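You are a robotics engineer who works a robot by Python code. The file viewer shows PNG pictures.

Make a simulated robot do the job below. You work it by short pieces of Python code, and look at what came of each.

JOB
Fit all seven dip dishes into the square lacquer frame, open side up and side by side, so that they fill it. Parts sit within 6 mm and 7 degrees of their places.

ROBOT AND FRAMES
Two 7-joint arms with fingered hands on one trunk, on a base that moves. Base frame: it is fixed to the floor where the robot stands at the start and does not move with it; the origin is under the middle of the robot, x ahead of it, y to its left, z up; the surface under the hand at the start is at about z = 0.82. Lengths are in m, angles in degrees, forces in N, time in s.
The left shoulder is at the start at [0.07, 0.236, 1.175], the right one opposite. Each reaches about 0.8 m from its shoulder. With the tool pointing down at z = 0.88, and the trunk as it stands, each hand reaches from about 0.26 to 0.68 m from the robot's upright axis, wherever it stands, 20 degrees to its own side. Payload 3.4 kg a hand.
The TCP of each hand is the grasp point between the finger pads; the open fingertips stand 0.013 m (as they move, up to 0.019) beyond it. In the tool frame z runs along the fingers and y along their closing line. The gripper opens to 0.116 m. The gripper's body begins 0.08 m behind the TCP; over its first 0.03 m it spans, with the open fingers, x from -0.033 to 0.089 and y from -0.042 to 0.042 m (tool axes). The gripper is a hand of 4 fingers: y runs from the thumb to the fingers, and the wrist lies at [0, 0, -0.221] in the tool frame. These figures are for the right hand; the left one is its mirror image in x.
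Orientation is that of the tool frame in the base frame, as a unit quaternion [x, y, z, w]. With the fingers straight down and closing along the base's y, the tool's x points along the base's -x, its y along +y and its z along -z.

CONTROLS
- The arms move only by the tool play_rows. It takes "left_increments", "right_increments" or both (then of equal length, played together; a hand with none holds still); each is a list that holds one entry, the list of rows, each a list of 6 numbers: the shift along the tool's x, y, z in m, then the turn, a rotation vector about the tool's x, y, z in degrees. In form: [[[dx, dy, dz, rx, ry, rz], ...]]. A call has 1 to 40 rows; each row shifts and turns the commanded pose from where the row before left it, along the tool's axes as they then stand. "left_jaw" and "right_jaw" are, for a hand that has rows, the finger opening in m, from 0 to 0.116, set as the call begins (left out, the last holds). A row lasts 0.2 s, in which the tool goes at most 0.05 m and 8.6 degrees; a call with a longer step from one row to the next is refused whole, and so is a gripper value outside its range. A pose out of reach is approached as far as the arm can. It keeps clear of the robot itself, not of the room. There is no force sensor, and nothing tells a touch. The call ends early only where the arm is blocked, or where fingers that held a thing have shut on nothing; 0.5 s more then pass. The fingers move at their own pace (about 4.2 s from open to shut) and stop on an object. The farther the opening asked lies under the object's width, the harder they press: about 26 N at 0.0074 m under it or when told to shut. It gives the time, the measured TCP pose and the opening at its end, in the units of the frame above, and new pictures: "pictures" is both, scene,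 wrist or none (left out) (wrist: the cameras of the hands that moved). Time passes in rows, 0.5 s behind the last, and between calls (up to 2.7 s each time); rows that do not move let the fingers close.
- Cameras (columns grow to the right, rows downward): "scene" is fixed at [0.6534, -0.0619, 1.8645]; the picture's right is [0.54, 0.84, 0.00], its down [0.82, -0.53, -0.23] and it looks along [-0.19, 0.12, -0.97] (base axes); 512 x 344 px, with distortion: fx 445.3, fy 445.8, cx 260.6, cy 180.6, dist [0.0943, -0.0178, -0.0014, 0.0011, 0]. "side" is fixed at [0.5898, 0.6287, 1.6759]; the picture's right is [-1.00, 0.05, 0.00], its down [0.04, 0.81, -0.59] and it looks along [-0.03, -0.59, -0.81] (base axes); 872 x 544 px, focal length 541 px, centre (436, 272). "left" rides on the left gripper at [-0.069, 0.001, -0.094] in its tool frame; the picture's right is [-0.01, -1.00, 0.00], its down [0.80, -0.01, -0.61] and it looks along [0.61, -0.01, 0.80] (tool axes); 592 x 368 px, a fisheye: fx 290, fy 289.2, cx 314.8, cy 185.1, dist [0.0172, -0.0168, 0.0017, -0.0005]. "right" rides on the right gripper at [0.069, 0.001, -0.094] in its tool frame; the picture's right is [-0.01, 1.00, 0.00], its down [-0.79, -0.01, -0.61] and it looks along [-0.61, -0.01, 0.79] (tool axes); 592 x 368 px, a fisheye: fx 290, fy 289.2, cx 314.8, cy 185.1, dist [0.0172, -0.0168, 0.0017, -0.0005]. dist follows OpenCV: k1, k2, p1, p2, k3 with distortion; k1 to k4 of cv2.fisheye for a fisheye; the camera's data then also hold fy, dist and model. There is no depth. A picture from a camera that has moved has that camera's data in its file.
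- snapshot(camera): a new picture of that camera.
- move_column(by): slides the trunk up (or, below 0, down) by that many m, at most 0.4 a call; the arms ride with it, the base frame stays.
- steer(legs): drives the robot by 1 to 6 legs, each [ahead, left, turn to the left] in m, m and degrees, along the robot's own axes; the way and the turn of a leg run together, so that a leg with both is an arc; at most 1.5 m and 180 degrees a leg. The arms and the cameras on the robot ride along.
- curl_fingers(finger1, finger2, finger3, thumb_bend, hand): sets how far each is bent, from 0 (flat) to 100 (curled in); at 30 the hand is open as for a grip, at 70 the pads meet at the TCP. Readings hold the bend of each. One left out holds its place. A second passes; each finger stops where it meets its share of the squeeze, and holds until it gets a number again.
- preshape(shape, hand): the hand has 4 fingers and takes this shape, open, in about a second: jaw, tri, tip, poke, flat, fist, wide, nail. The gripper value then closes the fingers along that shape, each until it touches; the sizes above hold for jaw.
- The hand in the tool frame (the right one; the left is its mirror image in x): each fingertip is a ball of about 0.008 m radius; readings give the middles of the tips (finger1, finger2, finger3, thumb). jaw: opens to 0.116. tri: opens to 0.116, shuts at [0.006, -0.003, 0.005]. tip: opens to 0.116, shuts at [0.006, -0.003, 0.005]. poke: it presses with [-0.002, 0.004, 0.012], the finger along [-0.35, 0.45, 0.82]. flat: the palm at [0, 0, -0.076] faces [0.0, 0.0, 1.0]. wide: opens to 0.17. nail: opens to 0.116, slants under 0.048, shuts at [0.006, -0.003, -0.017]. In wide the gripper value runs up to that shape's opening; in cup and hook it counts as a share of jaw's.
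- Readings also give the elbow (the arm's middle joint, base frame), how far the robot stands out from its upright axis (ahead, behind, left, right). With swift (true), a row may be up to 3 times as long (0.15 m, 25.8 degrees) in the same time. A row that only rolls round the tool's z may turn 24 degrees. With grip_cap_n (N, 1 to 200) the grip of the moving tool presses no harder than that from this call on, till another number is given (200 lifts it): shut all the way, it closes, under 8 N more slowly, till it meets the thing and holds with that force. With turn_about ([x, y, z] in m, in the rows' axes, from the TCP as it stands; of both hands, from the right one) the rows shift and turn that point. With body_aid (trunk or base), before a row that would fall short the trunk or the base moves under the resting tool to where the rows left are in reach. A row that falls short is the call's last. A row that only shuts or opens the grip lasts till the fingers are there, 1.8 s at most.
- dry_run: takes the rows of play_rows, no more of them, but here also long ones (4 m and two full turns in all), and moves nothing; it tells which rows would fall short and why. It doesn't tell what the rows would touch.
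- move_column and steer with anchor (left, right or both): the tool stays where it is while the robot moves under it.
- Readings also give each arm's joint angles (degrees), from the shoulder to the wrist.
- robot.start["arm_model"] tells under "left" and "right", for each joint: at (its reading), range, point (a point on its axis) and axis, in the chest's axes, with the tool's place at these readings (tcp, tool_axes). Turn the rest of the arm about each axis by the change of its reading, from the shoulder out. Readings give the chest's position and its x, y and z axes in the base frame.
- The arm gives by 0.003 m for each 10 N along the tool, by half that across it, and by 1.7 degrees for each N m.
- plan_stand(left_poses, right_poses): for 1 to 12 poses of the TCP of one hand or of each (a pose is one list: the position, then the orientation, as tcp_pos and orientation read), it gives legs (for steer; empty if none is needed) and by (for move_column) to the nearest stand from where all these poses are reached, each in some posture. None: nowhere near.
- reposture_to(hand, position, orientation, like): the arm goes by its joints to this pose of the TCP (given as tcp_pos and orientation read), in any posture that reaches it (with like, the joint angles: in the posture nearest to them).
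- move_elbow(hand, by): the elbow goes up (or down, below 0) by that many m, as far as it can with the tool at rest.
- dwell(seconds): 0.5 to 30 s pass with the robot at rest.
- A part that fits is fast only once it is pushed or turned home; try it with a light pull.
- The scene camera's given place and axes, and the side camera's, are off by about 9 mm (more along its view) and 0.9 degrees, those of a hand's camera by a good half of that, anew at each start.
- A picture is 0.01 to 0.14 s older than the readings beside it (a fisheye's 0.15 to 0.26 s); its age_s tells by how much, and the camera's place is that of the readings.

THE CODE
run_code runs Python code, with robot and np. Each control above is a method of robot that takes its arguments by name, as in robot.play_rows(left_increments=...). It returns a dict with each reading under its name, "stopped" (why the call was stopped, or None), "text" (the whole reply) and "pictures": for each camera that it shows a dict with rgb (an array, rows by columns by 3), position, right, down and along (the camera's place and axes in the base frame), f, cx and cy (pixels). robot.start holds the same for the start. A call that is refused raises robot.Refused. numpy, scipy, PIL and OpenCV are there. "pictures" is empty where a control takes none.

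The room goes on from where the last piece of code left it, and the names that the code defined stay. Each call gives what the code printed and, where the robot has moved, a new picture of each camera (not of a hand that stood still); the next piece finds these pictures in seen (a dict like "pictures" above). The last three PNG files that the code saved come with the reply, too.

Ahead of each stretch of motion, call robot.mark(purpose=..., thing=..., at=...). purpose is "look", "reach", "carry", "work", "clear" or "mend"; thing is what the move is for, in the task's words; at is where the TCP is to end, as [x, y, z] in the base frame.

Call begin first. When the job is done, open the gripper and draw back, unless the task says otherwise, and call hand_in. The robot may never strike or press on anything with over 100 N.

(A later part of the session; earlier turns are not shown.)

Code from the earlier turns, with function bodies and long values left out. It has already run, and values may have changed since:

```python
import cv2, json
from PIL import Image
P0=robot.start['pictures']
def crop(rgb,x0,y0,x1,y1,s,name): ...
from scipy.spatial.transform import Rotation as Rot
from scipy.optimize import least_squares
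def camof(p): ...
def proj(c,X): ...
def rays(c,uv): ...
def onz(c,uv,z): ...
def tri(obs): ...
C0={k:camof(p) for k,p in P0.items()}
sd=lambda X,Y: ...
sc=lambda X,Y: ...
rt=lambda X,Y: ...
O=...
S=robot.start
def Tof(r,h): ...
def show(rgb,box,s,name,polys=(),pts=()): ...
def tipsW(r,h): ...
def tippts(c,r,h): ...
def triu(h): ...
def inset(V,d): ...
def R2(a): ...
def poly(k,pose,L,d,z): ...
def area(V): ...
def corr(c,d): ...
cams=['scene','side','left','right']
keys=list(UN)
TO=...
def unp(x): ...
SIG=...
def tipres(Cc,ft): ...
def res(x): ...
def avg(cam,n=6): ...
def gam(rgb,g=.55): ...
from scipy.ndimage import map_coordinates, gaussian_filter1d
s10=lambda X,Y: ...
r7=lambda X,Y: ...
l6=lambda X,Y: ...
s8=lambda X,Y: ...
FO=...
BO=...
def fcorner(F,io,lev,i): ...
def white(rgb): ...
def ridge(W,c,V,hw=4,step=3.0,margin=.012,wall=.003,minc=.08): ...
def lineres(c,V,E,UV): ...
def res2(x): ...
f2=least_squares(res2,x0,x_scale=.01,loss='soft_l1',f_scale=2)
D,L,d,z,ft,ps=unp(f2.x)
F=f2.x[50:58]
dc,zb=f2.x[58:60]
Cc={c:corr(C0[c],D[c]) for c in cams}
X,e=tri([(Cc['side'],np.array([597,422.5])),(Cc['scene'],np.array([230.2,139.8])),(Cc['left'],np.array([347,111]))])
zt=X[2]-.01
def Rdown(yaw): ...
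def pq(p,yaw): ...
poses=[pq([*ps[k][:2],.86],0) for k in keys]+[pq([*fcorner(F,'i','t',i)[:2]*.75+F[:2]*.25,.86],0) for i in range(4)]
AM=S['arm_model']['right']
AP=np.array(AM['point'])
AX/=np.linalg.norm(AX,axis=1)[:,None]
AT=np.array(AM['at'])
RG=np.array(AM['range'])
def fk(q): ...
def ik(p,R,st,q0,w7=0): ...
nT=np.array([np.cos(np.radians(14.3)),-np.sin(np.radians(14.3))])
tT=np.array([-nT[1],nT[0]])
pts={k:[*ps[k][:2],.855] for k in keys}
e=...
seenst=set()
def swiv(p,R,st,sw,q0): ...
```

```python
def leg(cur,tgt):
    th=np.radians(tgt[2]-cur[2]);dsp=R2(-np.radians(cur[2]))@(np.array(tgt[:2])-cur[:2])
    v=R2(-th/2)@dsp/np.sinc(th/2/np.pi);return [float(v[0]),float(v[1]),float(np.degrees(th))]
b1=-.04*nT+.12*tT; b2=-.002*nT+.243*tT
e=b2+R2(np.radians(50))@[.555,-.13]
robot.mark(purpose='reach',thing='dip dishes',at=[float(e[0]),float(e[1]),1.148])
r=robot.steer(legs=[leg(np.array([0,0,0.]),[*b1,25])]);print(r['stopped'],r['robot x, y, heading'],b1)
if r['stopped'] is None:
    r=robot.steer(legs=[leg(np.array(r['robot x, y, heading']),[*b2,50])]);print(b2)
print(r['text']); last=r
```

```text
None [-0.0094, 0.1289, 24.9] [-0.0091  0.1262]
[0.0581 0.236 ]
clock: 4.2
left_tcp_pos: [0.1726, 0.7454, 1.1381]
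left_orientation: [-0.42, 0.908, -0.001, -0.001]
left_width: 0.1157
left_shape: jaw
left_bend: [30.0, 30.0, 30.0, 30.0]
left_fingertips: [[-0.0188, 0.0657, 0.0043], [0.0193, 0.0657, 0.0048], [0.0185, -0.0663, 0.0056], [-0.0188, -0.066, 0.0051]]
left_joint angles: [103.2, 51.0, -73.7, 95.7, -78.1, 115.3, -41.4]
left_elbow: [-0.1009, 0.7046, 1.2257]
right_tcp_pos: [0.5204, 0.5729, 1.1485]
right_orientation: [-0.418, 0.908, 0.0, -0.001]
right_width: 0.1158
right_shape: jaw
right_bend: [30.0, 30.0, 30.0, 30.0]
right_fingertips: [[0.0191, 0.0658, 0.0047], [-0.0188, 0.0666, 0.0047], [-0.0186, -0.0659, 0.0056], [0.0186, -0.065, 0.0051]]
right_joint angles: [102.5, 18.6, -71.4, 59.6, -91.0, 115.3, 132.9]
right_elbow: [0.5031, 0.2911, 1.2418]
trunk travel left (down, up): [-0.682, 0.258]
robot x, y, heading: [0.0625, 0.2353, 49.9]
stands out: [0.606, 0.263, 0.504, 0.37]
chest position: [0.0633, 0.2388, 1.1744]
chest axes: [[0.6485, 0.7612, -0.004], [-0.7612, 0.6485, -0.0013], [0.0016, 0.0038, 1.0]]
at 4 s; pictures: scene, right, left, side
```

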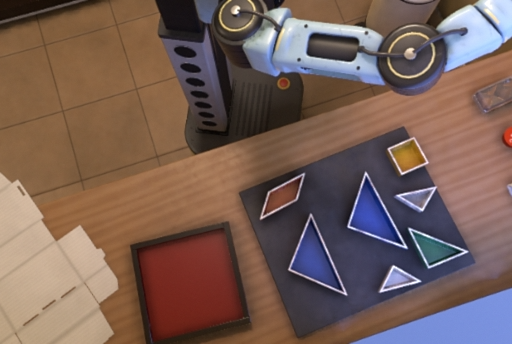

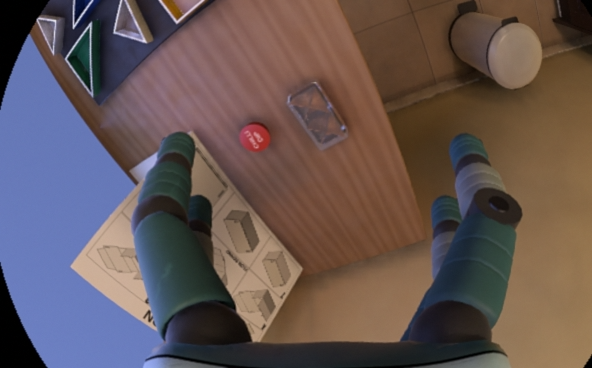

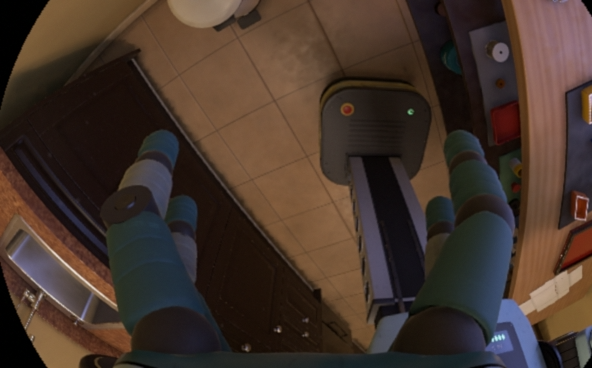

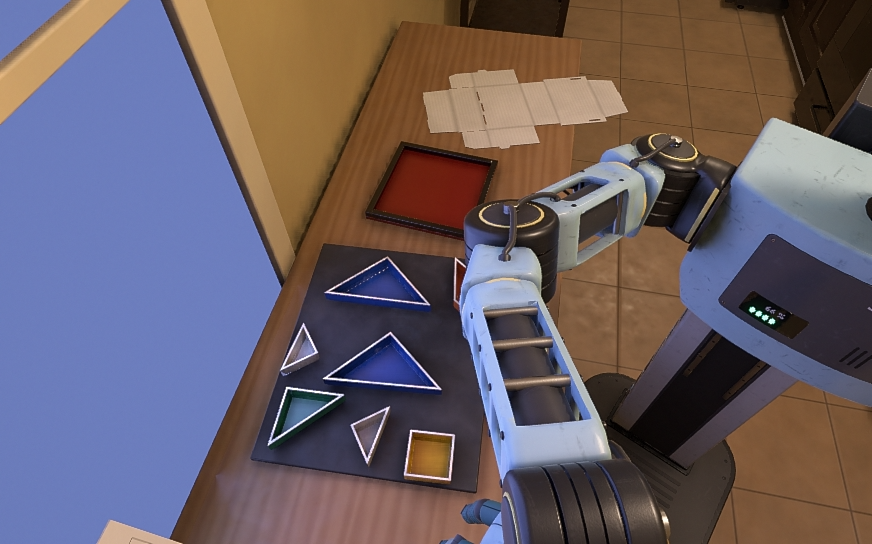

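```python
P1={k:dict(v) for k,v in seen.items()}; R1=last
def rows_from(p0,R0,poses):
    rows=[];p,R=np.array(p0,float),R0
    for q,Q in poses:
        rows.append([float(v) for v in np.r_[R.T@(q-p),Rot.from_matrix(R.T@Q).as_rotvec(degrees=True)]]);p,R=np.array(q,float),Q
    return rows
def yawof(R): return np.degrees(np.arctan2(-R[0,1],R[1,1]))
def lin(way,step=.04,rs=8):
    out=[]
    for a,b in zip(way[:-1],way[1:]):
        a=np.array(a,float);b=np.array(b,float);n=int(np.ceil(max(np.linalg.norm(b[:3]-a[:3])/step,abs(b[3]-a[3])/rs,1)))
        out+=[(v[:3],Rdown(v[3])) for v in np.linspace(a,b,n+1)[1:]]
    return out
p,R=Tof(last,'right');print(yawof(R))
way=[[*p,yawof(R)],[.667,.05,.93,-11],[.667,.05,.86,-11],[.667,.05,.91,-11],[.58,-.14,.91,-20],[.48,-.24,.91,-20],[.48,-.24,.855,-20]]
r=robot.dry_run(right_increments=[rows_from(p,R,lin(way))]);print(r)
show(gam(P1['scene']['rgb']),(120,210,260,344),9,'a.png')
```

```text
49.43814413433857
{'stopped': None, 'text': 'every row is in reach\nright fingertips at the last pose, as now bent (base frame): [[0.486, -0.175, 0.849], [0.522, -0.188, 0.849], [0.477, -0.312, 0.849], [0.441, -0.299, 0.849]]', 'every row is in reach': '', 'right fingertips at the last pose, as now bent (base frame)': [[0.486, -0.175, 0.849], [0.522, -0.188, 0.849], [0.477, -0.312, 0.849], [0.441, -0.299, 0.849]], 'pictures': {}}
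at 4 s; pictures: scene, side, a.png
```

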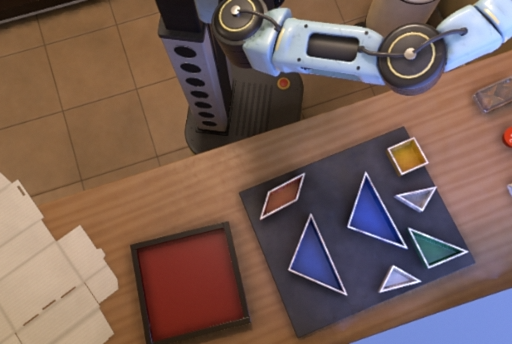

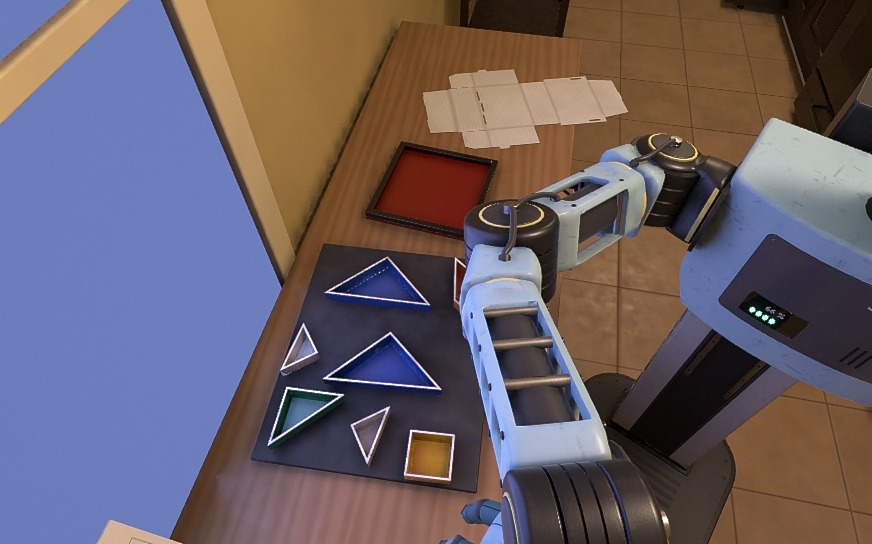

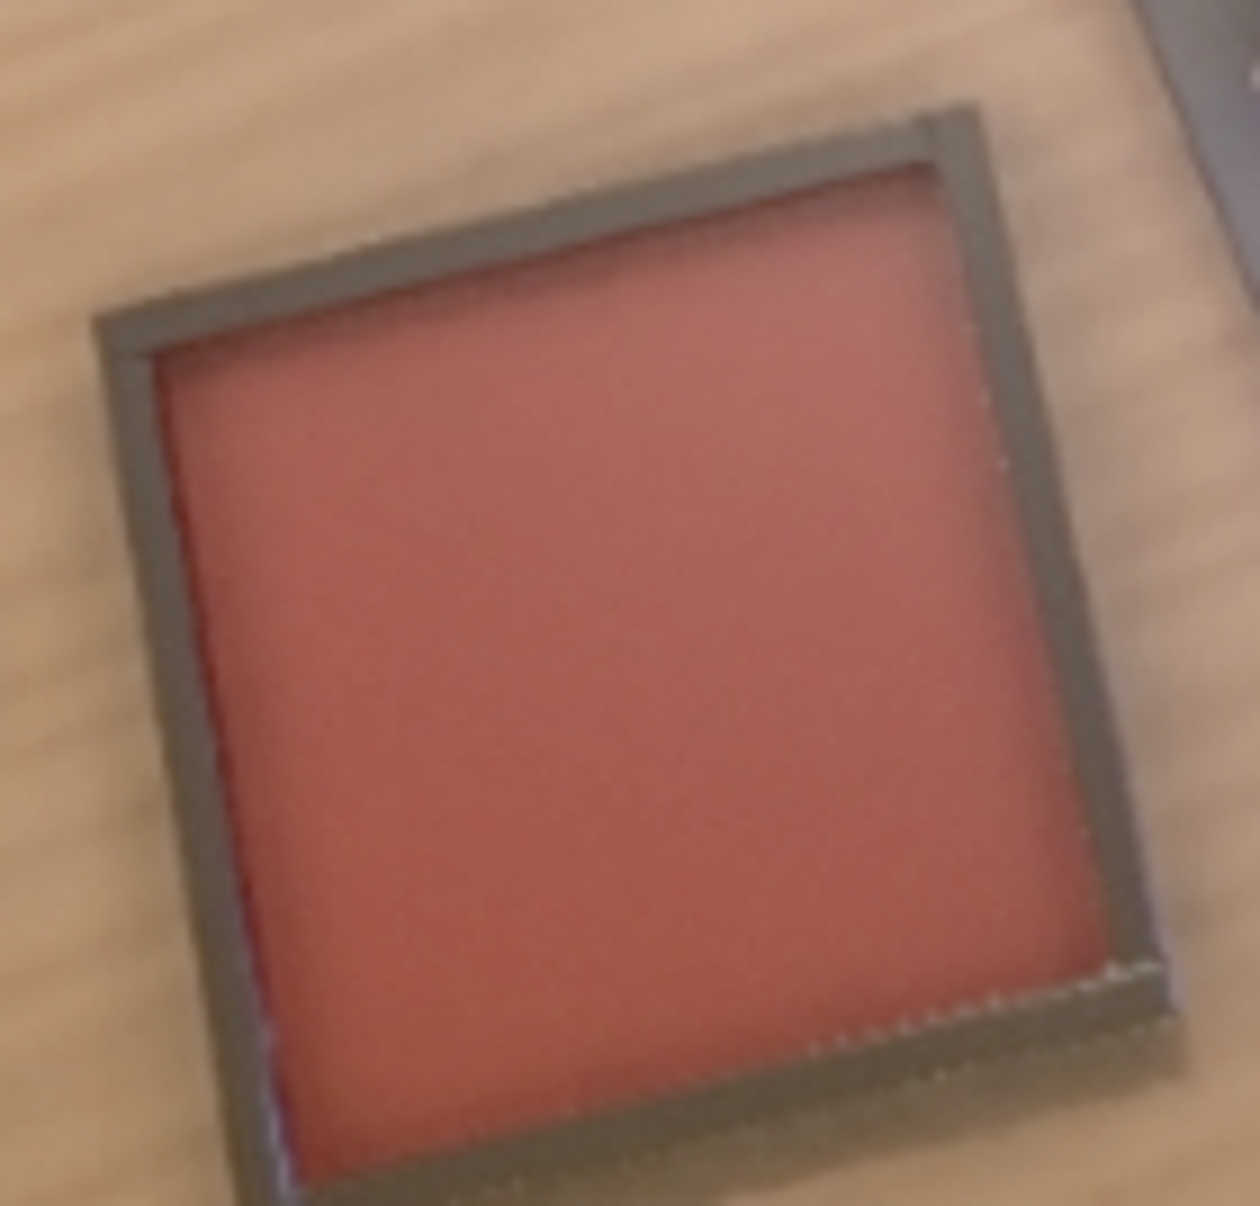

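```python
from scipy.interpolate import BSpline
def curve(way,vmax=.04,rmax=7.5,acc=.012,v0=.008,v1=.006,nmin=0):
    """smooth path: clamped B-spline with way ([x,y,z,yaw]) as control points, eased in and out"""
    W=np.array(way,float);k=min(3 if len(W)>4 else 2,len(W)-1)
    kn=np.r_[[0]*k,np.linspace(0,1,len(W)-k+1),[1]*k];Q=BSpline(kn,W,k)(np.linspace(0,1,600))
    ds=np.maximum(np.linalg.norm(np.diff(Q[:,:3],axis=0),axis=1),np.abs(np.diff(Q[:,3]))/rmax*vmax)+1e-9
    s=np.r_[0,np.cumsum(ds)];sm=(s[1:]+s[:-1])/2
    v=np.minimum(vmax,np.minimum(np.sqrt(v0**2+2*acc*sm),np.sqrt(v1**2+2*acc*(s[-1]-sm))))
    t=np.r_[0,np.cumsum(ds/v)];n=max(int(np.ceil(t[-1])),nmin,1);tt=np.linspace(0,t[-1],n+1)[1:]
    return np.array([np.interp(tt,t,Q[:,j]) for j in range(4)]).T
def cur():
    p,R=Tof(last,'right');return [*p,yawof(R)]
LOG=[]
def brief(r):
    p,R=Tof(r,'right')
    print('stop',r['stopped'],'t',r['clock'],'p',p,'yaw %.2f'%yawof(R),'z-axis',R[:,2],'w',r['right_width'],r['right_shape'],'bend',r['right_bend'],'\n tips',r['right_fingertips'],'\n q',r['right_joint angles'],'elbow',r['right_elbow'],'chest',r['chest position'])
def play(Q,jaw=None,dry=False,pictures='wrist',**kw):
    global last
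    p,R=Tof(last,'right');rows=rows_from(p,R,[(q[:3],Rdown(q[3])) if not isinstance(q,tuple) else q for q in Q])
    if dry: return robot.dry_run(right_increments=[rows])['text']
    if jaw is not None: kw['right_jaw']=float(jaw)
    if pictures: kw['pictures']=pictures
    last=robot.play_rows(right_increments=[rows],**kw);LOG.append(last);brief(last);return last
robot.mark(purpose='reach',thing='large blue triangular dip dish',at=[.666,.055,.91])
r=play(curve([cur(),[.60,.27,1.04,12]],vmax=.042,v1=.02),jaw=.045)
r=play(curve([cur(),[.655,.085,.97,-9],[.666,.055,.91,-11.1]],v0=.02),jaw=.016)
```

```text
stop None t 6.8 p [0.6033 0.2675 1.0383] yaw 11.93 z-axis [ 0.  0. -1.] w 0.044 jaw bend [54.0, 54.0, 54.0, 55.0] 
 tips [[0.0185, 0.0313, 0.0055], [-0.019, 0.0312, 0.0048], [-0.0188, -0.0312, 0.0055], [0.0186, -0.031, 0.0055]] 
 q [107.1, 88.6, -91.3, 117.1, -82.5, 103.8, 157.1] elbow [0.5185, -0.0171, 1.1865] chest [0.0639, 0.2351, 1.1756]
stop None t 9.9 p [0.6651 0.0544 0.9138] yaw -11.02 z-axis [ 0.0042  0.0016 -1.    ] w 0.0157 jaw bend [65.0, 65.0, 65.0, 65.0] 
 tips [[0.0186, 0.0156, 0.005], [-0.0193, 0.0152, 0.0042], [-0.0182, -0.0154, 0.0035], [0.0191, -0.0164, 0.0046]] 
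 q [99.8, 119.9, -102.4, 108.0, -95.9, 87.5, 139.3] elbow [0.4053, -0.1124, 1.1485] chest [0.0632, 0.2355, 1.1752]
at 10 s; pictures: scene, right, side
```

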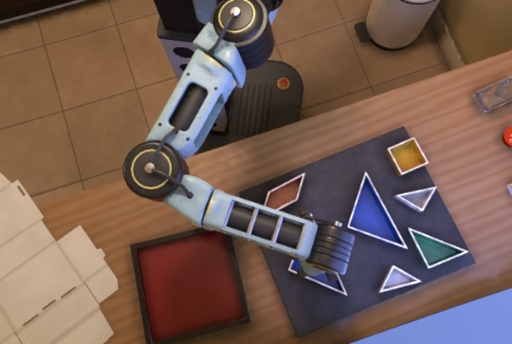

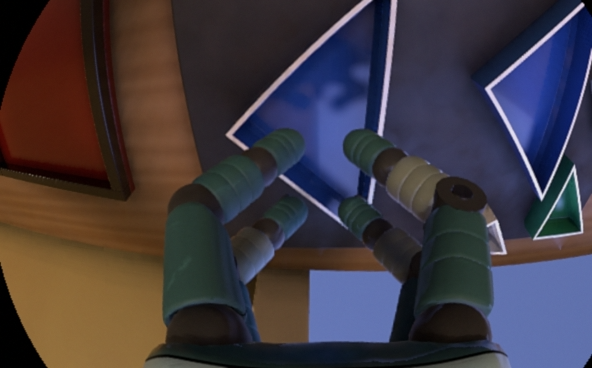

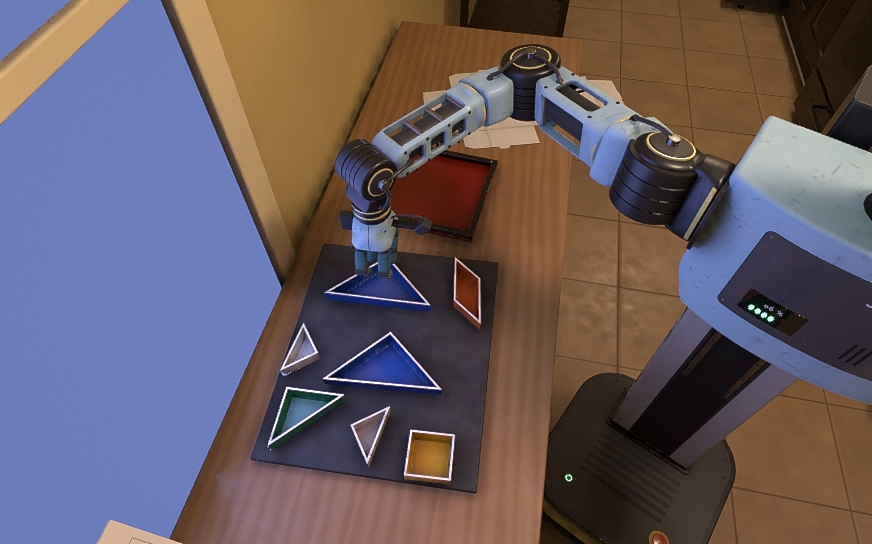

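```python
P2={k:dict(v) for k,v in seen.items()}
# nominal hand-camera mount, from pictures that came with readings
ms=[]
for rr in [S]+LOG:
    c=camof(rr['pictures']['right']);p,R=Tof(rr,'right');ms.append((R.T@(c['t']-p),R.T@c['R']));print(ms[-1][0],Rot.from_matrix(ms[-1][1]).as_rotvec(degrees=True),rr['pictures']['right']['age_s'])
MT=np.mean([m[0] for m in ms],0);MR=Rot.from_matrix([m[1] for m in ms]).mean().as_matrix()
def toolof(pic):
    c=camof(pic);R=c['R']@MR.T;return c['t']-R@MT,R
for pic in(P1['right'],LOG[0]['pictures']['right'],LOG[1]['pictures']['right'],P2['right']):
    p,R=toolof(pic);print(p,yawof(R),R[:,2])
def dense(V,n=12): return np.vstack([np.linspace(V[i],V[(i+1)%len(V)],n) for i in range(len(V))])
def ovl(pic,c,s=2,name=None,extra=()):
    pl=[(proj(c,dense(poly(k,ps[k],L,dc,z))),'red') for k in keys]+[(proj(c,dense(np.array([fcorner(F,io,'t',i) for i in range(4)]))),'lime') for io in 'io']+list(extra)
    h,w=pic['rgb'].shape[:2];return show(gam(pic['rgb'],.7),(0,0,w,h),s,name,polys=pl)
ovl(LOG[0]['pictures']['right'],corr(camof(LOG[0]['pictures']['right']),D['right']),2,'a.png')
c=corr(camof(P2['right']),D['right']);ovl(P2['right'],c,2,'b.png')
def ortho(pic,c,x=.019,name='c.png',ys=(-.07,.07),zs=(-.06,.02),ppm=9000):
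    p,R=toolof(pic);Y,Z=np.meshgrid(np.arange(ys[0],ys[1],1/ppm),np.arange(zs[0],zs[1],1/ppm))
    uv=proj(c,p+np.c_[np.full(Y.size,x),Y.ravel(),Z.ravel()]@R.T).astype(np.float32)
    im=cv2.remap(gam(pic['rgb'],.6),uv[:,0].reshape(Y.shape),uv[:,1].reshape(Y.shape),cv2.INTER_CUBIC)
    g=int(ppm/100);im[::g,::3]=255;im[::3,::g]=255;Image.fromarray(im).save(name)
ortho(P2['right'],c)
```

```text
[ 0.0706 -0.001  -0.0948] [-29.0971 -29.4925  86.9923] 0.215
[ 0.0688  0.0001 -0.0951] [-29.1016 -29.5817  86.831 ] 0.217
[ 0.0696  0.0002 -0.0943] [-29.0809 -29.3807  86.9802] 0.228
[0.5206 0.5729 1.1476] 49.466941575059096 [-0.0016  0.0004 -1.    ]
[0.6042 0.268  1.0388] 12.000182967020477 [ 0.0016 -0.0011 -1.    ]
[0.6651 0.055  0.9133] -11.032277116240769 [ 0.0031  0.003  -1.    ]
[0.6651 0.055  0.9133] -11.032277116240769 [ 0.0031  0.003  -1.    ]
at 10 s; pictures: a.png, b.png, c.png
```

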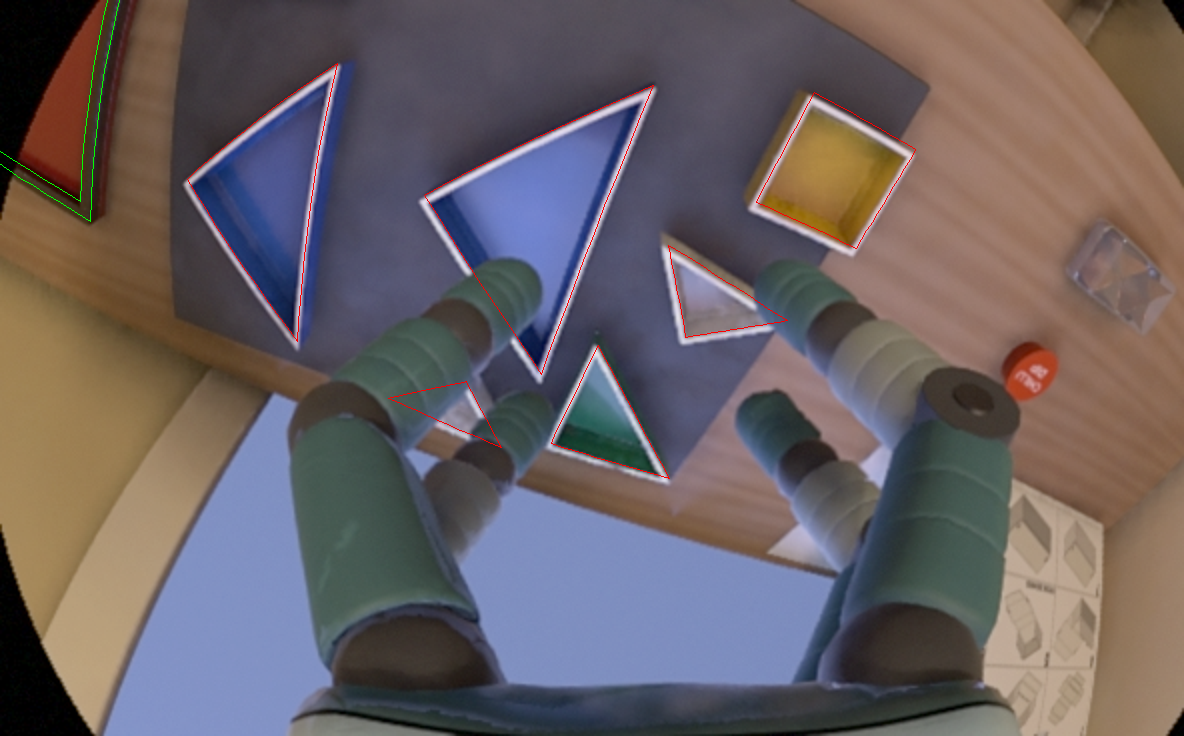

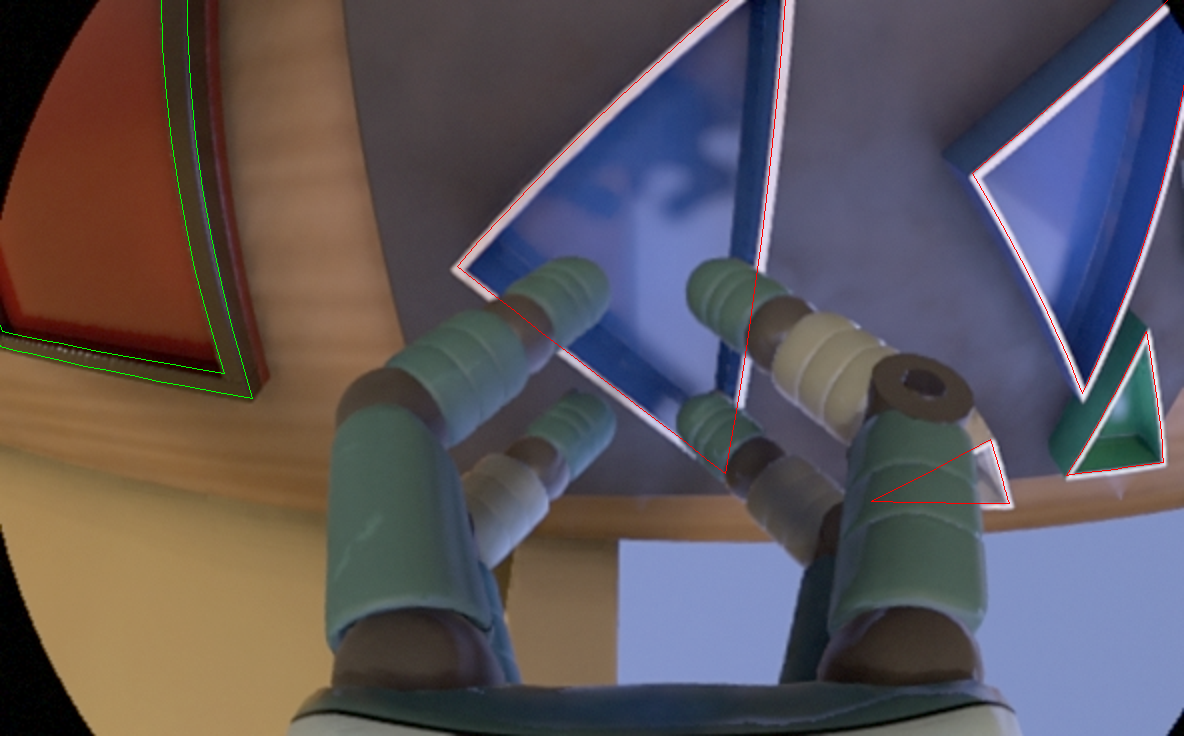

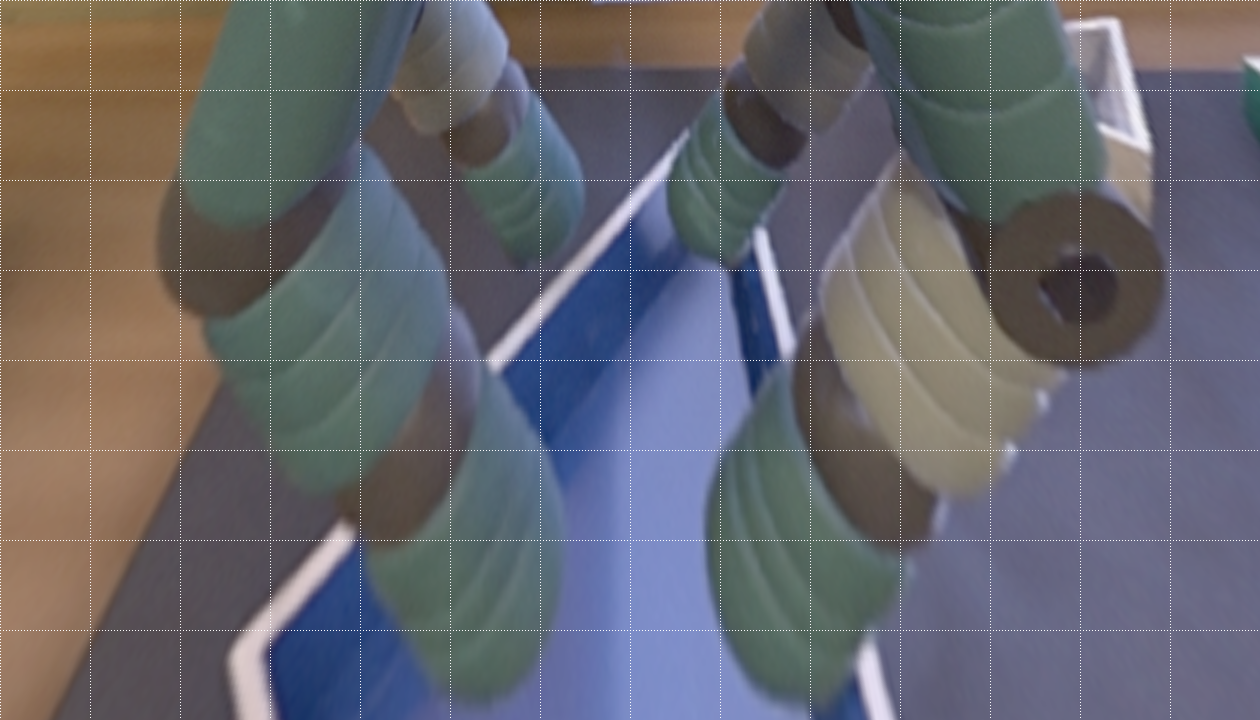

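```python
def fingermask(pic,c,w,tips=None):
    """True where the right hand hides the view (hand camera)"""
    p,R=toolof(pic);m=np.zeros(pic['rgb'].shape[:2],np.uint8)
    if tips is None: tips=[[sx*.019,sy*(w/2+.008),.005] for sx,sy in((1,1),(-1,1),(-1,-1),(1,-1))]
    for (sx,sy),t in zip(((1,1),(-1,1),(-1,-1),(1,-1)),tips):
        t=np.array(t,float);kn=np.array([sx*.019,sy*.03,-.09]);pi=np.array([sx*.019,sy*np.interp(sy*t[1],[-.02,.008,.016,.031,.066],[.034,.040,.044,.051,.063]),-.038])
        for a,b,ra,rb in((kn,pi,.016,.0145),(pi,t,.0155,.0115)):
            for s in np.linspace(0,1,12):
                X=p+R@(a+(b-a)*s);uv=proj(c,X)[0];cv2.circle(m,(int(uv[0]),int(uv[1])),int((ra+(rb-ra)*s)*c['fx']/np.linalg.norm(X-c['t'])+2),1,-1)
    m[338:]=1;yy,xx=np.indices(m.shape);m[np.hypot(xx-c['cx'],yy-c['cy'])>318]=1
    return m>0
def armmask(pic,c,r):
    p,R=Tof(r,'right');m=np.zeros(pic['rgb'].shape[:2],np.uint8);el=np.array(r['right_elbow'])
    sh=np.array(r['chest position'])+np.array(r['chest axes']).T@AP[1];T=lambda *v:p+R@np.array(v)
    segs=[(sh,el,.07,.065),(el,T(0,0,-.221),.065,.052),(T(0,0,-.221),T(0,0,-.1),.052,.048),(T(-.04,0,-.13),T(.075,0,-.11),.027,.024)]
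    for (sx,sy),t in zip(((1,1),(-1,1),(-1,-1),(1,-1)),r['right_fingertips']):
        pi=T(sx*.019,sy*np.interp(sy*t[1],[-.02,.008,.016,.031,.066],[.034,.040,.044,.051,.063]),-.038)
        segs+=[(T(sx*.019,sy*.03,-.09),pi,.014,.013),(pi,T(*t),.013,.01)]
    for a,b,ra,rb in segs:
        for s in np.linspace(0,1,20):
            X=a+(b-a)*s;uv=proj(c,X)[0];cv2.circle(m,(int(round(uv[0])),int(round(uv[1]))),int((ra+(rb-ra)*s)*c['fx']/((X-c['t'])@c['R'][:,2])+2),1,-1)
    return m>0
def unmasked(m,UV):
    I=np.round(UV).astype(int);return ~m[np.clip(I[:,1],0,m.shape[0]-1),np.clip(I[:,0],0,m.shape[1]-1)]
def getridge(pic,c,V,m,hw=3,margin=.009):
    o=ridge(white(pic['rgb']),c,V,hw=hw,margin=margin)
    if not o: return None
    E=np.array([q[0] for q in o]);UV=np.array([q[1] for q in o]);k=unmasked(m,UV)
    return (E[k],UV[k]) if k.sum()>3 else None
def fpoly(F,io,lev): return np.array([fcorner(F,io,lev,i) for i in range(4)])
def fedges(pic,c,F,m,hw=2.5):
    out={};I=(pic['rgb']/255.)**2.2;H_,W_=m.shape
    for io,lev in(('o','t'),('o','b'),('i','t'),('i','f')):
        V=fpoly(F,io,lev);E=[];UV=[]
        for i in range(4):
            a,b=V[i],V[(i+1)%4];t=(b-a)/np.linalg.norm(b-a);n=np.array([t[1],-t[0],0]);side=n@(c['t']-a)
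            if {('o','t'):side>0,('o','b'):side<.1*(c['t'][2]-a[2]),('i','t'):side<0,('i','f'):side>0}[io,lev]: continue
            ch=I[...,1] if io=='o' else I[...,0]-I[...,1]
            for s in np.linspace(.08,.92,22):
                X=a+(b-a)*s;u=proj(c,X)[0];ti=proj(c,X+1e-4*t)[0]-u;ti/=np.linalg.norm(ti);ni=np.array([-ti[1],ti[0]])
                if ni@(proj(c,X+1e-4*n*(1 if io=='o' else -1))[0]-u)<0: ni=-ni
                h=hw+.0015*c['fx']/np.linalg.norm(X-c['t']);ss=np.arange(-h-2,h+2.01,.1);q=u+ss[:,None]*ni
                if q.min()<2 or q[:,0].max()>W_-3 or q[:,1].max()>H_-3 or not unmasked(m,q).all(): continue
                pr=np.mean([map_coordinates(ch,(q+e*ti)[:,::-1].T,order=1) for e in(-2,-1,0,1,2)],0)
                g=gaussian_filter1d(pr,6,order=1)[20:-20];j=np.argmax(g)
                if j in(0,len(g)-1) or g[j]<.0006: continue
                E.append(i);UV.append(u+ni*ss[20+j])
        if len(E)>3: out[io,lev]=(np.array(E),np.array(UV))
    return out
PICS=[]
def addpic(cam,pic,rd,dishes,frame=True,hw=3,w=None):
    c0=camof(pic);c=corr(c0,D[cam])
    m=fingermask(pic,c,0,rd['right_fingertips']) if cam=='right' else (armmask(pic,c,rd) if cam!='left' else np.zeros(pic['rgb'].shape[:2],bool))
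    ro={k:getridge(pic,c,poly(k[0],ps[k],L,dc,z),m,hw) for k in dishes};ro={k:v for k,v in ro.items() if v}
    fe=fedges(pic,c,F,m) if frame else {}
    PICS.append(dict(cam=cam,pic=pic,c0=c0,ro=ro,fe=fe,rd=rd,m=m));print(cam,{k:len(v[0]) for k,v in {**ro,**fe}.items()})
addpic('scene',P1['scene'],R1,keys);addpic('side',P0['side'],S,keys,frame=False);addpic('side',P1['side'],R1,[]);addpic('left',P0['left'],S,['P'])
addpic('right',P0['right'],S,['A','B','P','Q']);addpic('right',P1['right'],R1,['G','T','Q','B','S'],frame=False,hw=4)
addpic('right',LOG[0]['pictures']['right'],LOG[0],['A','B','Q','T','G'],hw=4);addpic('right',P2['right'],LOG[1],['A','B','G'],hw=4)
WP=[i for i,q in enumerate(PICS) if q['cam']=='right']
def camsof(x):
    D=unp(x)[0];cs=[corr(q['c0'],D[q['cam']]) for q in PICS]
    for j,i in enumerate(WP): cs[i]=corr(cs[i],x[65+6*j:71+6*j])
    return cs
def res3(x):
    D,L,d,z,ft,ps=unp(x); F=x[50:58]; dc,zb=x[58:60]; M=x[60:65]
    Cc={c:corr(C0[c],D[c]) for c in cams}; r=[D[c]/SIG[c] for c in cams]
    r.append((x[65:].reshape(-1,6)/np.r_[[.0006]*3,[.0012]*3]/np.array([1,1.5,3,1])[:,None]).ravel())
    Vs={k:poly(k,ps[k],L,dc,z) for k in keys}
    for q,c in zip(PICS,camsof(x)):
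        for k,(E,UV) in q['ro'].items(): r.append(lineres(c,Vs[k],E,UV)/.3)
        for k,(E,UV) in q['fe'].items(): r.append(lineres(c,fpoly(F,*k),E,UV)/(2.5 if k==('i','f') else 1.))
    for k in keys:
        V=poly(k,ps[k],L,d,z)
        for c in('side','scene'): r.append(((proj(Cc[c],V)-np.array([O[f'{k}{i}'][c] for i in range(len(V))])+.5)/1.5).ravel())
    for c,io,lev,i,uv in FO: r.append((proj(Cc[c],fcorner(F,io,lev,i))[0]-(uv-.5))/.7)
    for c,k,i,uv in BO: r.append((proj(Cc[c],poly(k,ps[k],L,d,zb)[i])[0]-(uv-.5))/.7)
    for i in range(4):
        X=np.r_[R2(M[2])@(np.array([[1,-1],[-1,-1],[-1,1],[1,1]][i])*M[3:5]/2)+M[:2],zb]
        for c,uv in O[f'M{i}'].items(): r.append((proj(Cc[c],X)[0]-(uv-.5))/.8)
    r+=[t*(.4 if TO[i][0] in('left','right') else 1) for i,t in enumerate(tipres(Cc,ft))]; r.append((ft-[.001,.001])/.003)
    return np.concatenate(r)
f3=least_squares(res3,np.r_[f2.x,np.zeros(6*len(WP))],x_scale=.01,loss='soft_l1',f_scale=1.5,max_nfev=40)
x3=f3.x;D,L,d,z,ft,ps=unp(x3); F=x3[50:58]; dc,zb=x3[58:60]; M=x3[60:65]
print(f3.cost*2,len(f3.fun))
for c in cams: print(c,D[c][:3],np.degrees(D[c][3:]))
print('L,d,z,ft',L,d,z,ft,'dc,zb',dc,zb,'\nF',F,np.degrees(F[2]),'M',M)
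for k in keys: print(k,ps[k][:2],np.degrees(ps[k][2]))
print(x3[65:].reshape(-1,6)*[1e3,1e3,1e3,57.3,57.3,57.3])
sg=np.sqrt(np.diag(np.linalg.inv(f3.jac.T@f3.jac)));print(sg[18:32],sg[50:60])
Cc={c:corr(C0[c],D[c]) for c in cams};cs=camsof(x3)
for q,c in zip(PICS,cs):
    print(q['cam'],{k:round(float(np.median(abs(lineres(c,poly(k,ps[k],L,dc,z),*v)))),2) for k,v in q['ro'].items()},{k:[round(float(np.median(lineres(c,fpoly(F,*k),*v)[v[0]==e])),2) for e in set(v[0])] for k,v in q['fe'].items()})
ex=[(proj(cs[-1],dense(fpoly(F,'o',lv))),'cyan') for lv in 'fb']+[(proj(cs[-1],dense(poly(k,ps[k],L,d,zb))),'yellow') for k in 'BG']+[(proj(cs[-1],dense(poly(k,ps[k],L,2*dc-d,zb+.003))),'orange') for k in 'A']
ovl(P2['right'],cs[-1],3,'a.png',ex)
```

```text
scene {'A': 62, 'B': 61, 'G': 46, 'S': 31, 'T': 28, 'Q': 36, 'P': 43, ('o', 't'): 43, ('i', 't'): 22, ('i', 'f'): 41}
side {'A': 66, 'B': 70, 'G': 59, 'S': 38, 'T': 45, 'Q': 56, 'P': 48}
side {('o', 't'): 44, ('o', 'b'): 21, ('i', 't'): 25, ('i', 'f'): 44}
left {'P': 69, ('o', 'b'): 31, ('i', 't'): 32, ('i', 'f'): 5}
right {'A': 56, 'B': 46, 'P': 61, 'Q': 24, ('o', 't'): 60, ('i', 'f'): 61}
right {'G': 52, 'T': 33, 'Q': 11, 'B': 13, 'S': 21}
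right {'A': 71, 'B': 56, 'Q': 76, 'T': 40, 'G': 54, ('o', 't'): 9, ('i', 't'): 14, ('i', 'f'): 9}
right {'A': 34, 'B': 56, 'G': 60, ('o', 't'): 22, ('o', 'b'): 6, ('i', 't'): 18, ('i', 'f'): 4}
464.73522192223095 2305
scene [-0.0019  0.0037  0.0051] [-0.0379 -0.2585  0.8184]
side [-0.0019  0.0001  0.0085] [-0.4318 -0.2682  0.1675]
left [ 0.0044 -0.0003 -0.0103] [ 0.4376 -0.7703  0.2502]
right [-0.0024 -0.0026 -0.0129] [-0.2315  0.2006 -0.6159]
L,d,z,ft 0.2000543442108937 0.001496264029266887 0.8592131422958074 [-0.0004  0.0004] dc,zb 0.0027968776793050347 0.8367439217339305 
F [ 0.5573 -0.2003 -0.3473  0.2004  0.2269  0.843   0.832   0.8233] -19.89684353796849 M [ 0.6549  0.1798 -0.197   0.344   0.425 ]
A [0.6676 0.0607] 168.68100427907845
B [0.6597 0.2247] 171.23884745960822
G [0.7919 0.29  ] -145.9543744878791
S [0.8012 0.1836] 71.27183410979482
T [0.6826 0.3319] -111.17377651423813
Q [0.5922 0.3726] -9.546967608324119
P [0.5112 0.0802] 84.44350264227954
[[ 0.2857 -0.0037 -0.2681 -0.0036  0.043   0.0152]
 [-1.2503 -0.4252 -1.0426  0.1501 -0.1248 -0.0168]
 [ 1.2638 -1.4324 -2.1076  0.0223  0.246   0.0706]
 [ 0.0895 -1.0159  0.9295  0.0332 -0.0122  0.0089]]
[0.0006 0.0014 0.0019 0.0012 0.0012 0.0015 0.0005 0.0001 0.0024 0.0006 0.0022 0.0007 0.0007 0.0019] [0.0008 0.0008 0.0023 0.0006 0.0006 0.0024 0.0025 0.0025 0.0001 0.0025]
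scene {'A': 0.02, 'B': 0.03, 'G': 0.05, 'S': 0.04, 'T': 0.08, 'Q': 0.02, 'P': 0.03} {('o', 't'): [0.41, 0.04], ('i', 't'): [0.08], ('i', 'f'): [0.13, -0.11]}
side {'A': 0.03, 'B': 0.02, 'G': 0.04, 'S': 0.02, 'T': 0.05, 'Q': 0.08, 'P': 0.04} {}
side {} {('o', 't'): [-0.15, 0.18], ('o', 'b'): [0.08, -1.56], ('i', 't'): [0.17, 0.74], ('i', 'f'): [0.08, 0.05]}
left {'P': 0.07} {('o', 'b'): [0.25, -0.03], ('i', 't'): [0.0, -0.69], ('i', 'f'): [-0.54]}
right {'A': 0.04, 'B': 0.03, 'P': 0.05, 'Q': 0.04} {('o', 't'): [-0.05, -0.38, 0.18], ('i', 'f'): [-0.28, 0.4, 0.04]}
right {'G': 0.04, 'T': 0.05, 'Q': 0.03, 'B': 0.09, 'S': 0.07} {}
right {'A': 0.04, 'B': 0.04, 'Q': 0.03, 'T': 0.04, 'G': 0.05} {('o', 't'): [0.14], ('i', 't'): [-0.05], ('i', 'f'): [-0.16]}
right {'A': 0.04, 'B': 0.02, 'G': 0.06} {('o', 't'): [0.18], ('o', 'b'): [-0.04], ('i', 't'): [0.12], ('i', 'f'): [-0.01]}
at 10 s; pictures: a.png
```

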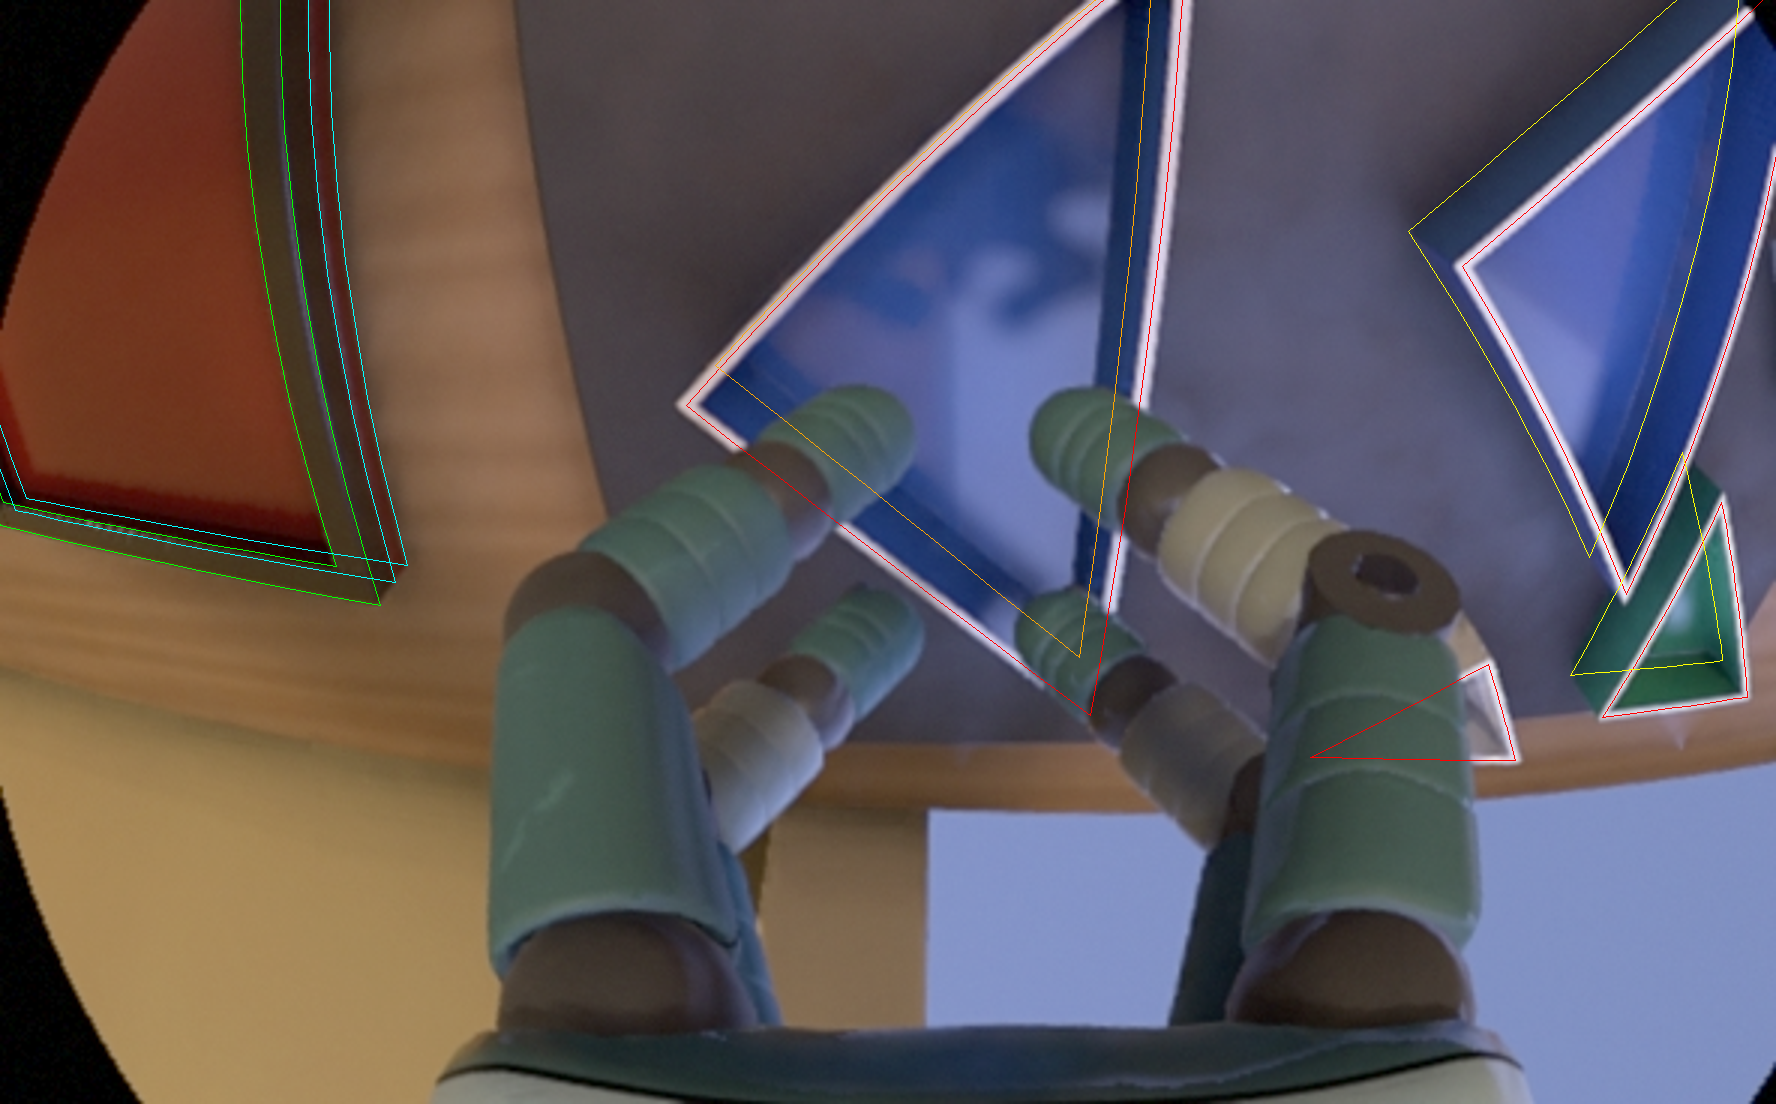

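```python
ZR=z;HD=z-zb
# calibrated hand-camera mount
MT=np.array([.069,.0006,-.0943]);CT=MT+MR@D['right'][:3];CR=MR@Rot.from_rotvec(D['right'][3:]).as_matrix()
def wcam(p,R):
    c=dict(C0['right']);c['t']=p+R@CT;c['R']=R@CR;return c
def wtool(c):
    R=c['R']@CR.T;return c['t']-R@CT,R
p,R=wtool(cs[-1]);print(p,yawof(R),R[:,2])
CMD=(p.copy(),Rdown(-11.05))
def cur(): return [*CMD[0],yawof(CMD[1]) if yawof(CMD[1])>-100 else yawof(CMD[1])+360]
HIST=[]
def play(Q,jaw=None,dry=False,pictures='wrist',**kw):
    global last,CMD
    Q=[(np.array(q[:3],float),Rdown(q[3])) if not isinstance(q,tuple) else q for q in Q];rows=rows_from(*CMD,Q)
    if dry: return robot.dry_run(right_increments=[rows])['text'].split('\n')[0]
    if jaw is not None: kw['right_jaw']=float(jaw)
    if pictures: kw['pictures']=pictures
    last=robot.play_rows(right_increments=[rows],**kw);CMD=Q[-1];LOG.append(last);HIST.append((CMD,last));brief(last)
    p,R=Tof(last,'right');print(' read-cmd mm',(p-CMD[0])*1e3,'deg',Rot.from_matrix(R@CMD[1].T).as_rotvec(degrees=True).round(2),'rows',len(rows));return last
def grasp(k,e,s,pose=None,flip=False):
    V=poly(k,ps[k] if pose is None else pose,L,dc,ZR);a,b=V[e],V[(e+1)%len(V)];t=(b-a)/np.linalg.norm(b-a)
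    g=a+t*s if s>0 else b+t*s
    return g[:2],(np.degrees(np.arctan2(t[1],t[0]))+180*flip+80)%360-80
ZG=.8555
g,yw=grasp('A',0,.045);print(g,yw)
robot.mark(purpose='reach',thing='large blue triangular dip dish',at=[float(g[0]),float(g[1]),ZG])
Q=curve([cur(),[*g,.90,yw],[*g,.88,yw],[*g,ZG,yw]],acc=.006,v1=.004);print(Q)
r=play(Q)
```

```text
[0.664  0.0544 0.9123] -11.046900128619683 [ 0.0025  0.003  -1.    ]
[0.6928 0.0242] 33.68100427907845
[[ 0.6653  0.0531  0.9117 -9.0555]
 [ 0.6673  0.051   0.9108 -6.    ]
 [ 0.6699  0.0482  0.9096 -1.8807]
 [ 0.6732  0.0447  0.908   3.3026]
 [ 0.6773  0.0405  0.9059  9.5499]
 [ 0.6819  0.0356  0.9032 16.7037]
 [ 0.6861  0.0312  0.9002 23.2844]
 [ 0.6896  0.0275  0.8969 28.8012]
 [ 0.6925  0.0245  0.892  33.2542]
 [ 0.6928  0.0242  0.8746 33.681 ]
 [ 0.6928  0.0242  0.8622 33.681 ]
 [ 0.6928  0.0242  0.8555 33.681 ]]
stop None t 12.8 p [0.6934 0.0232 0.8554] yaw 33.83 z-axis [-0.0019 -0.0006 -1.    ] w 0.0157 jaw bend [65.0, 65.0, 65.0, 65.0] 
 tips [[0.0186, 0.0156, 0.005], [-0.0193, 0.0152, 0.0042], [-0.0182, -0.0154, 0.0035], [0.0191, -0.0164, 0.0046]] 
 q [100.0, 115.7, -112.3, 95.5, -95.7, 77.3, 87.0] elbow [0.4263, -0.1031, 1.1491] chest [0.0634, 0.2355, 1.1754]
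 read-cmd mm [ 0.642  -0.9786 -0.1   ] deg [-0.03  0.11  0.15] rows 12
at 13 s; pictures: scene, right, side
```

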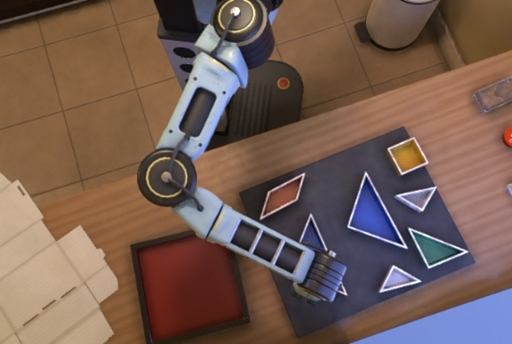

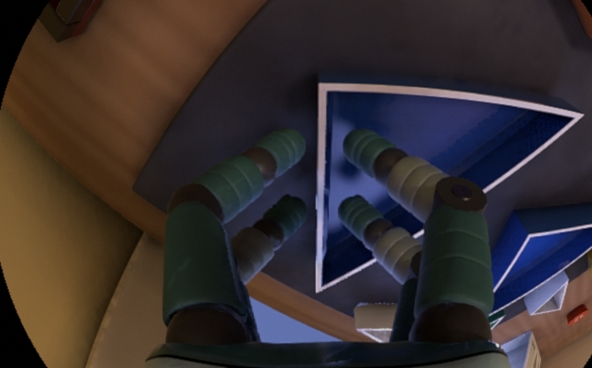

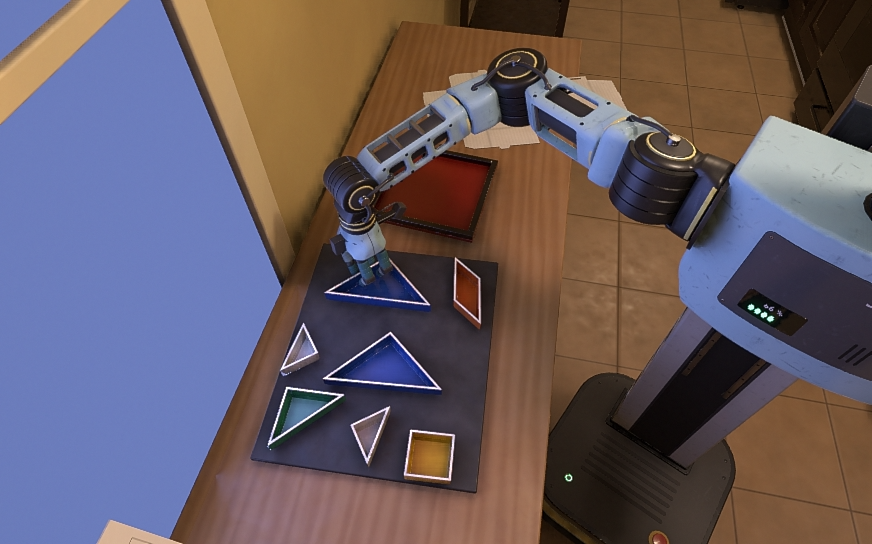

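```python
P3={k:dict(v) for k,v in seen.items()};R3=last
def loc(pic,rd,dishes,frame=False,hw=5,verbose=True,p0=None):
    """hand-camera pose from rims that stand still"""
    p,R=p0 or Tof(rd,'right');c0=wcam(p,R);x=np.zeros(6);m=fingermask(pic,corr(camof(pic),D['right']),0,rd['right_fingertips'])
    for h in(hw,2):
        c=corr(c0,x);ob=[]
        for k in dishes:
            V=poly(k,ps[k],L,dc,ZZ[k]);o=getridge(pic,c,V,m,h)
            if o: ob.append((V,o,.3))
        if frame:
            for k,o in fedges(pic,c,F,m,h).items(): ob.append((fpoly(F,*k),o,2.5 if k==('i','f') else 1))
        s=least_squares(lambda x:np.concatenate([x/np.r_[[.002]*3,[.003]*3]]+[lineres(corr(c0,x),V,*o)/w for V,o,w in ob]),x,x_scale=.001,loss='soft_l1');x=s.x
    c=corr(c0,x);p2,R2_=wtool(c)
    if verbose: print('loc',p2,'yaw %.2f'%yawof(R2_),R2_[:,2],'n',len(s.fun),'med',np.median(abs(s.fun)).round(2),' minus read',(p2-p)*1e3)
    return c
ZZ={k:ZR for k in keys}
c=loc(P3['right'],last,['A','B']);p,R=wtool(c)
T=p+np.array(last['right_fingertips'])@R.T;Tm=T.copy();Tm[:,2]=2*(zb+.003)-T[:,2]
pt=lambda c,T,col:[(uv,0.008*c['fx']/np.linalg.norm(X-c['t']),col) for uv,X in zip(proj(c,T),T)]
show(gam(P3['right']['rgb'],.6),(240,70,440,270),7,'a.png',pts=pt(c,T,'red')+pt(c,Tm[:2],'yellow'))
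show(gam(P3['side']['rgb'],.6),(315,200,435,315),11,'b.png',pts=pt(Cc['side'],T,'red'))
```

```text
loc [0.6934 0.0242 0.8584] yaw 33.80 [-0.0045 -0.0004 -1.    ] n 93 med 0.19  minus read [0.0207 0.9665 3.0181]
at 13 s; pictures: a.png, b.png
```

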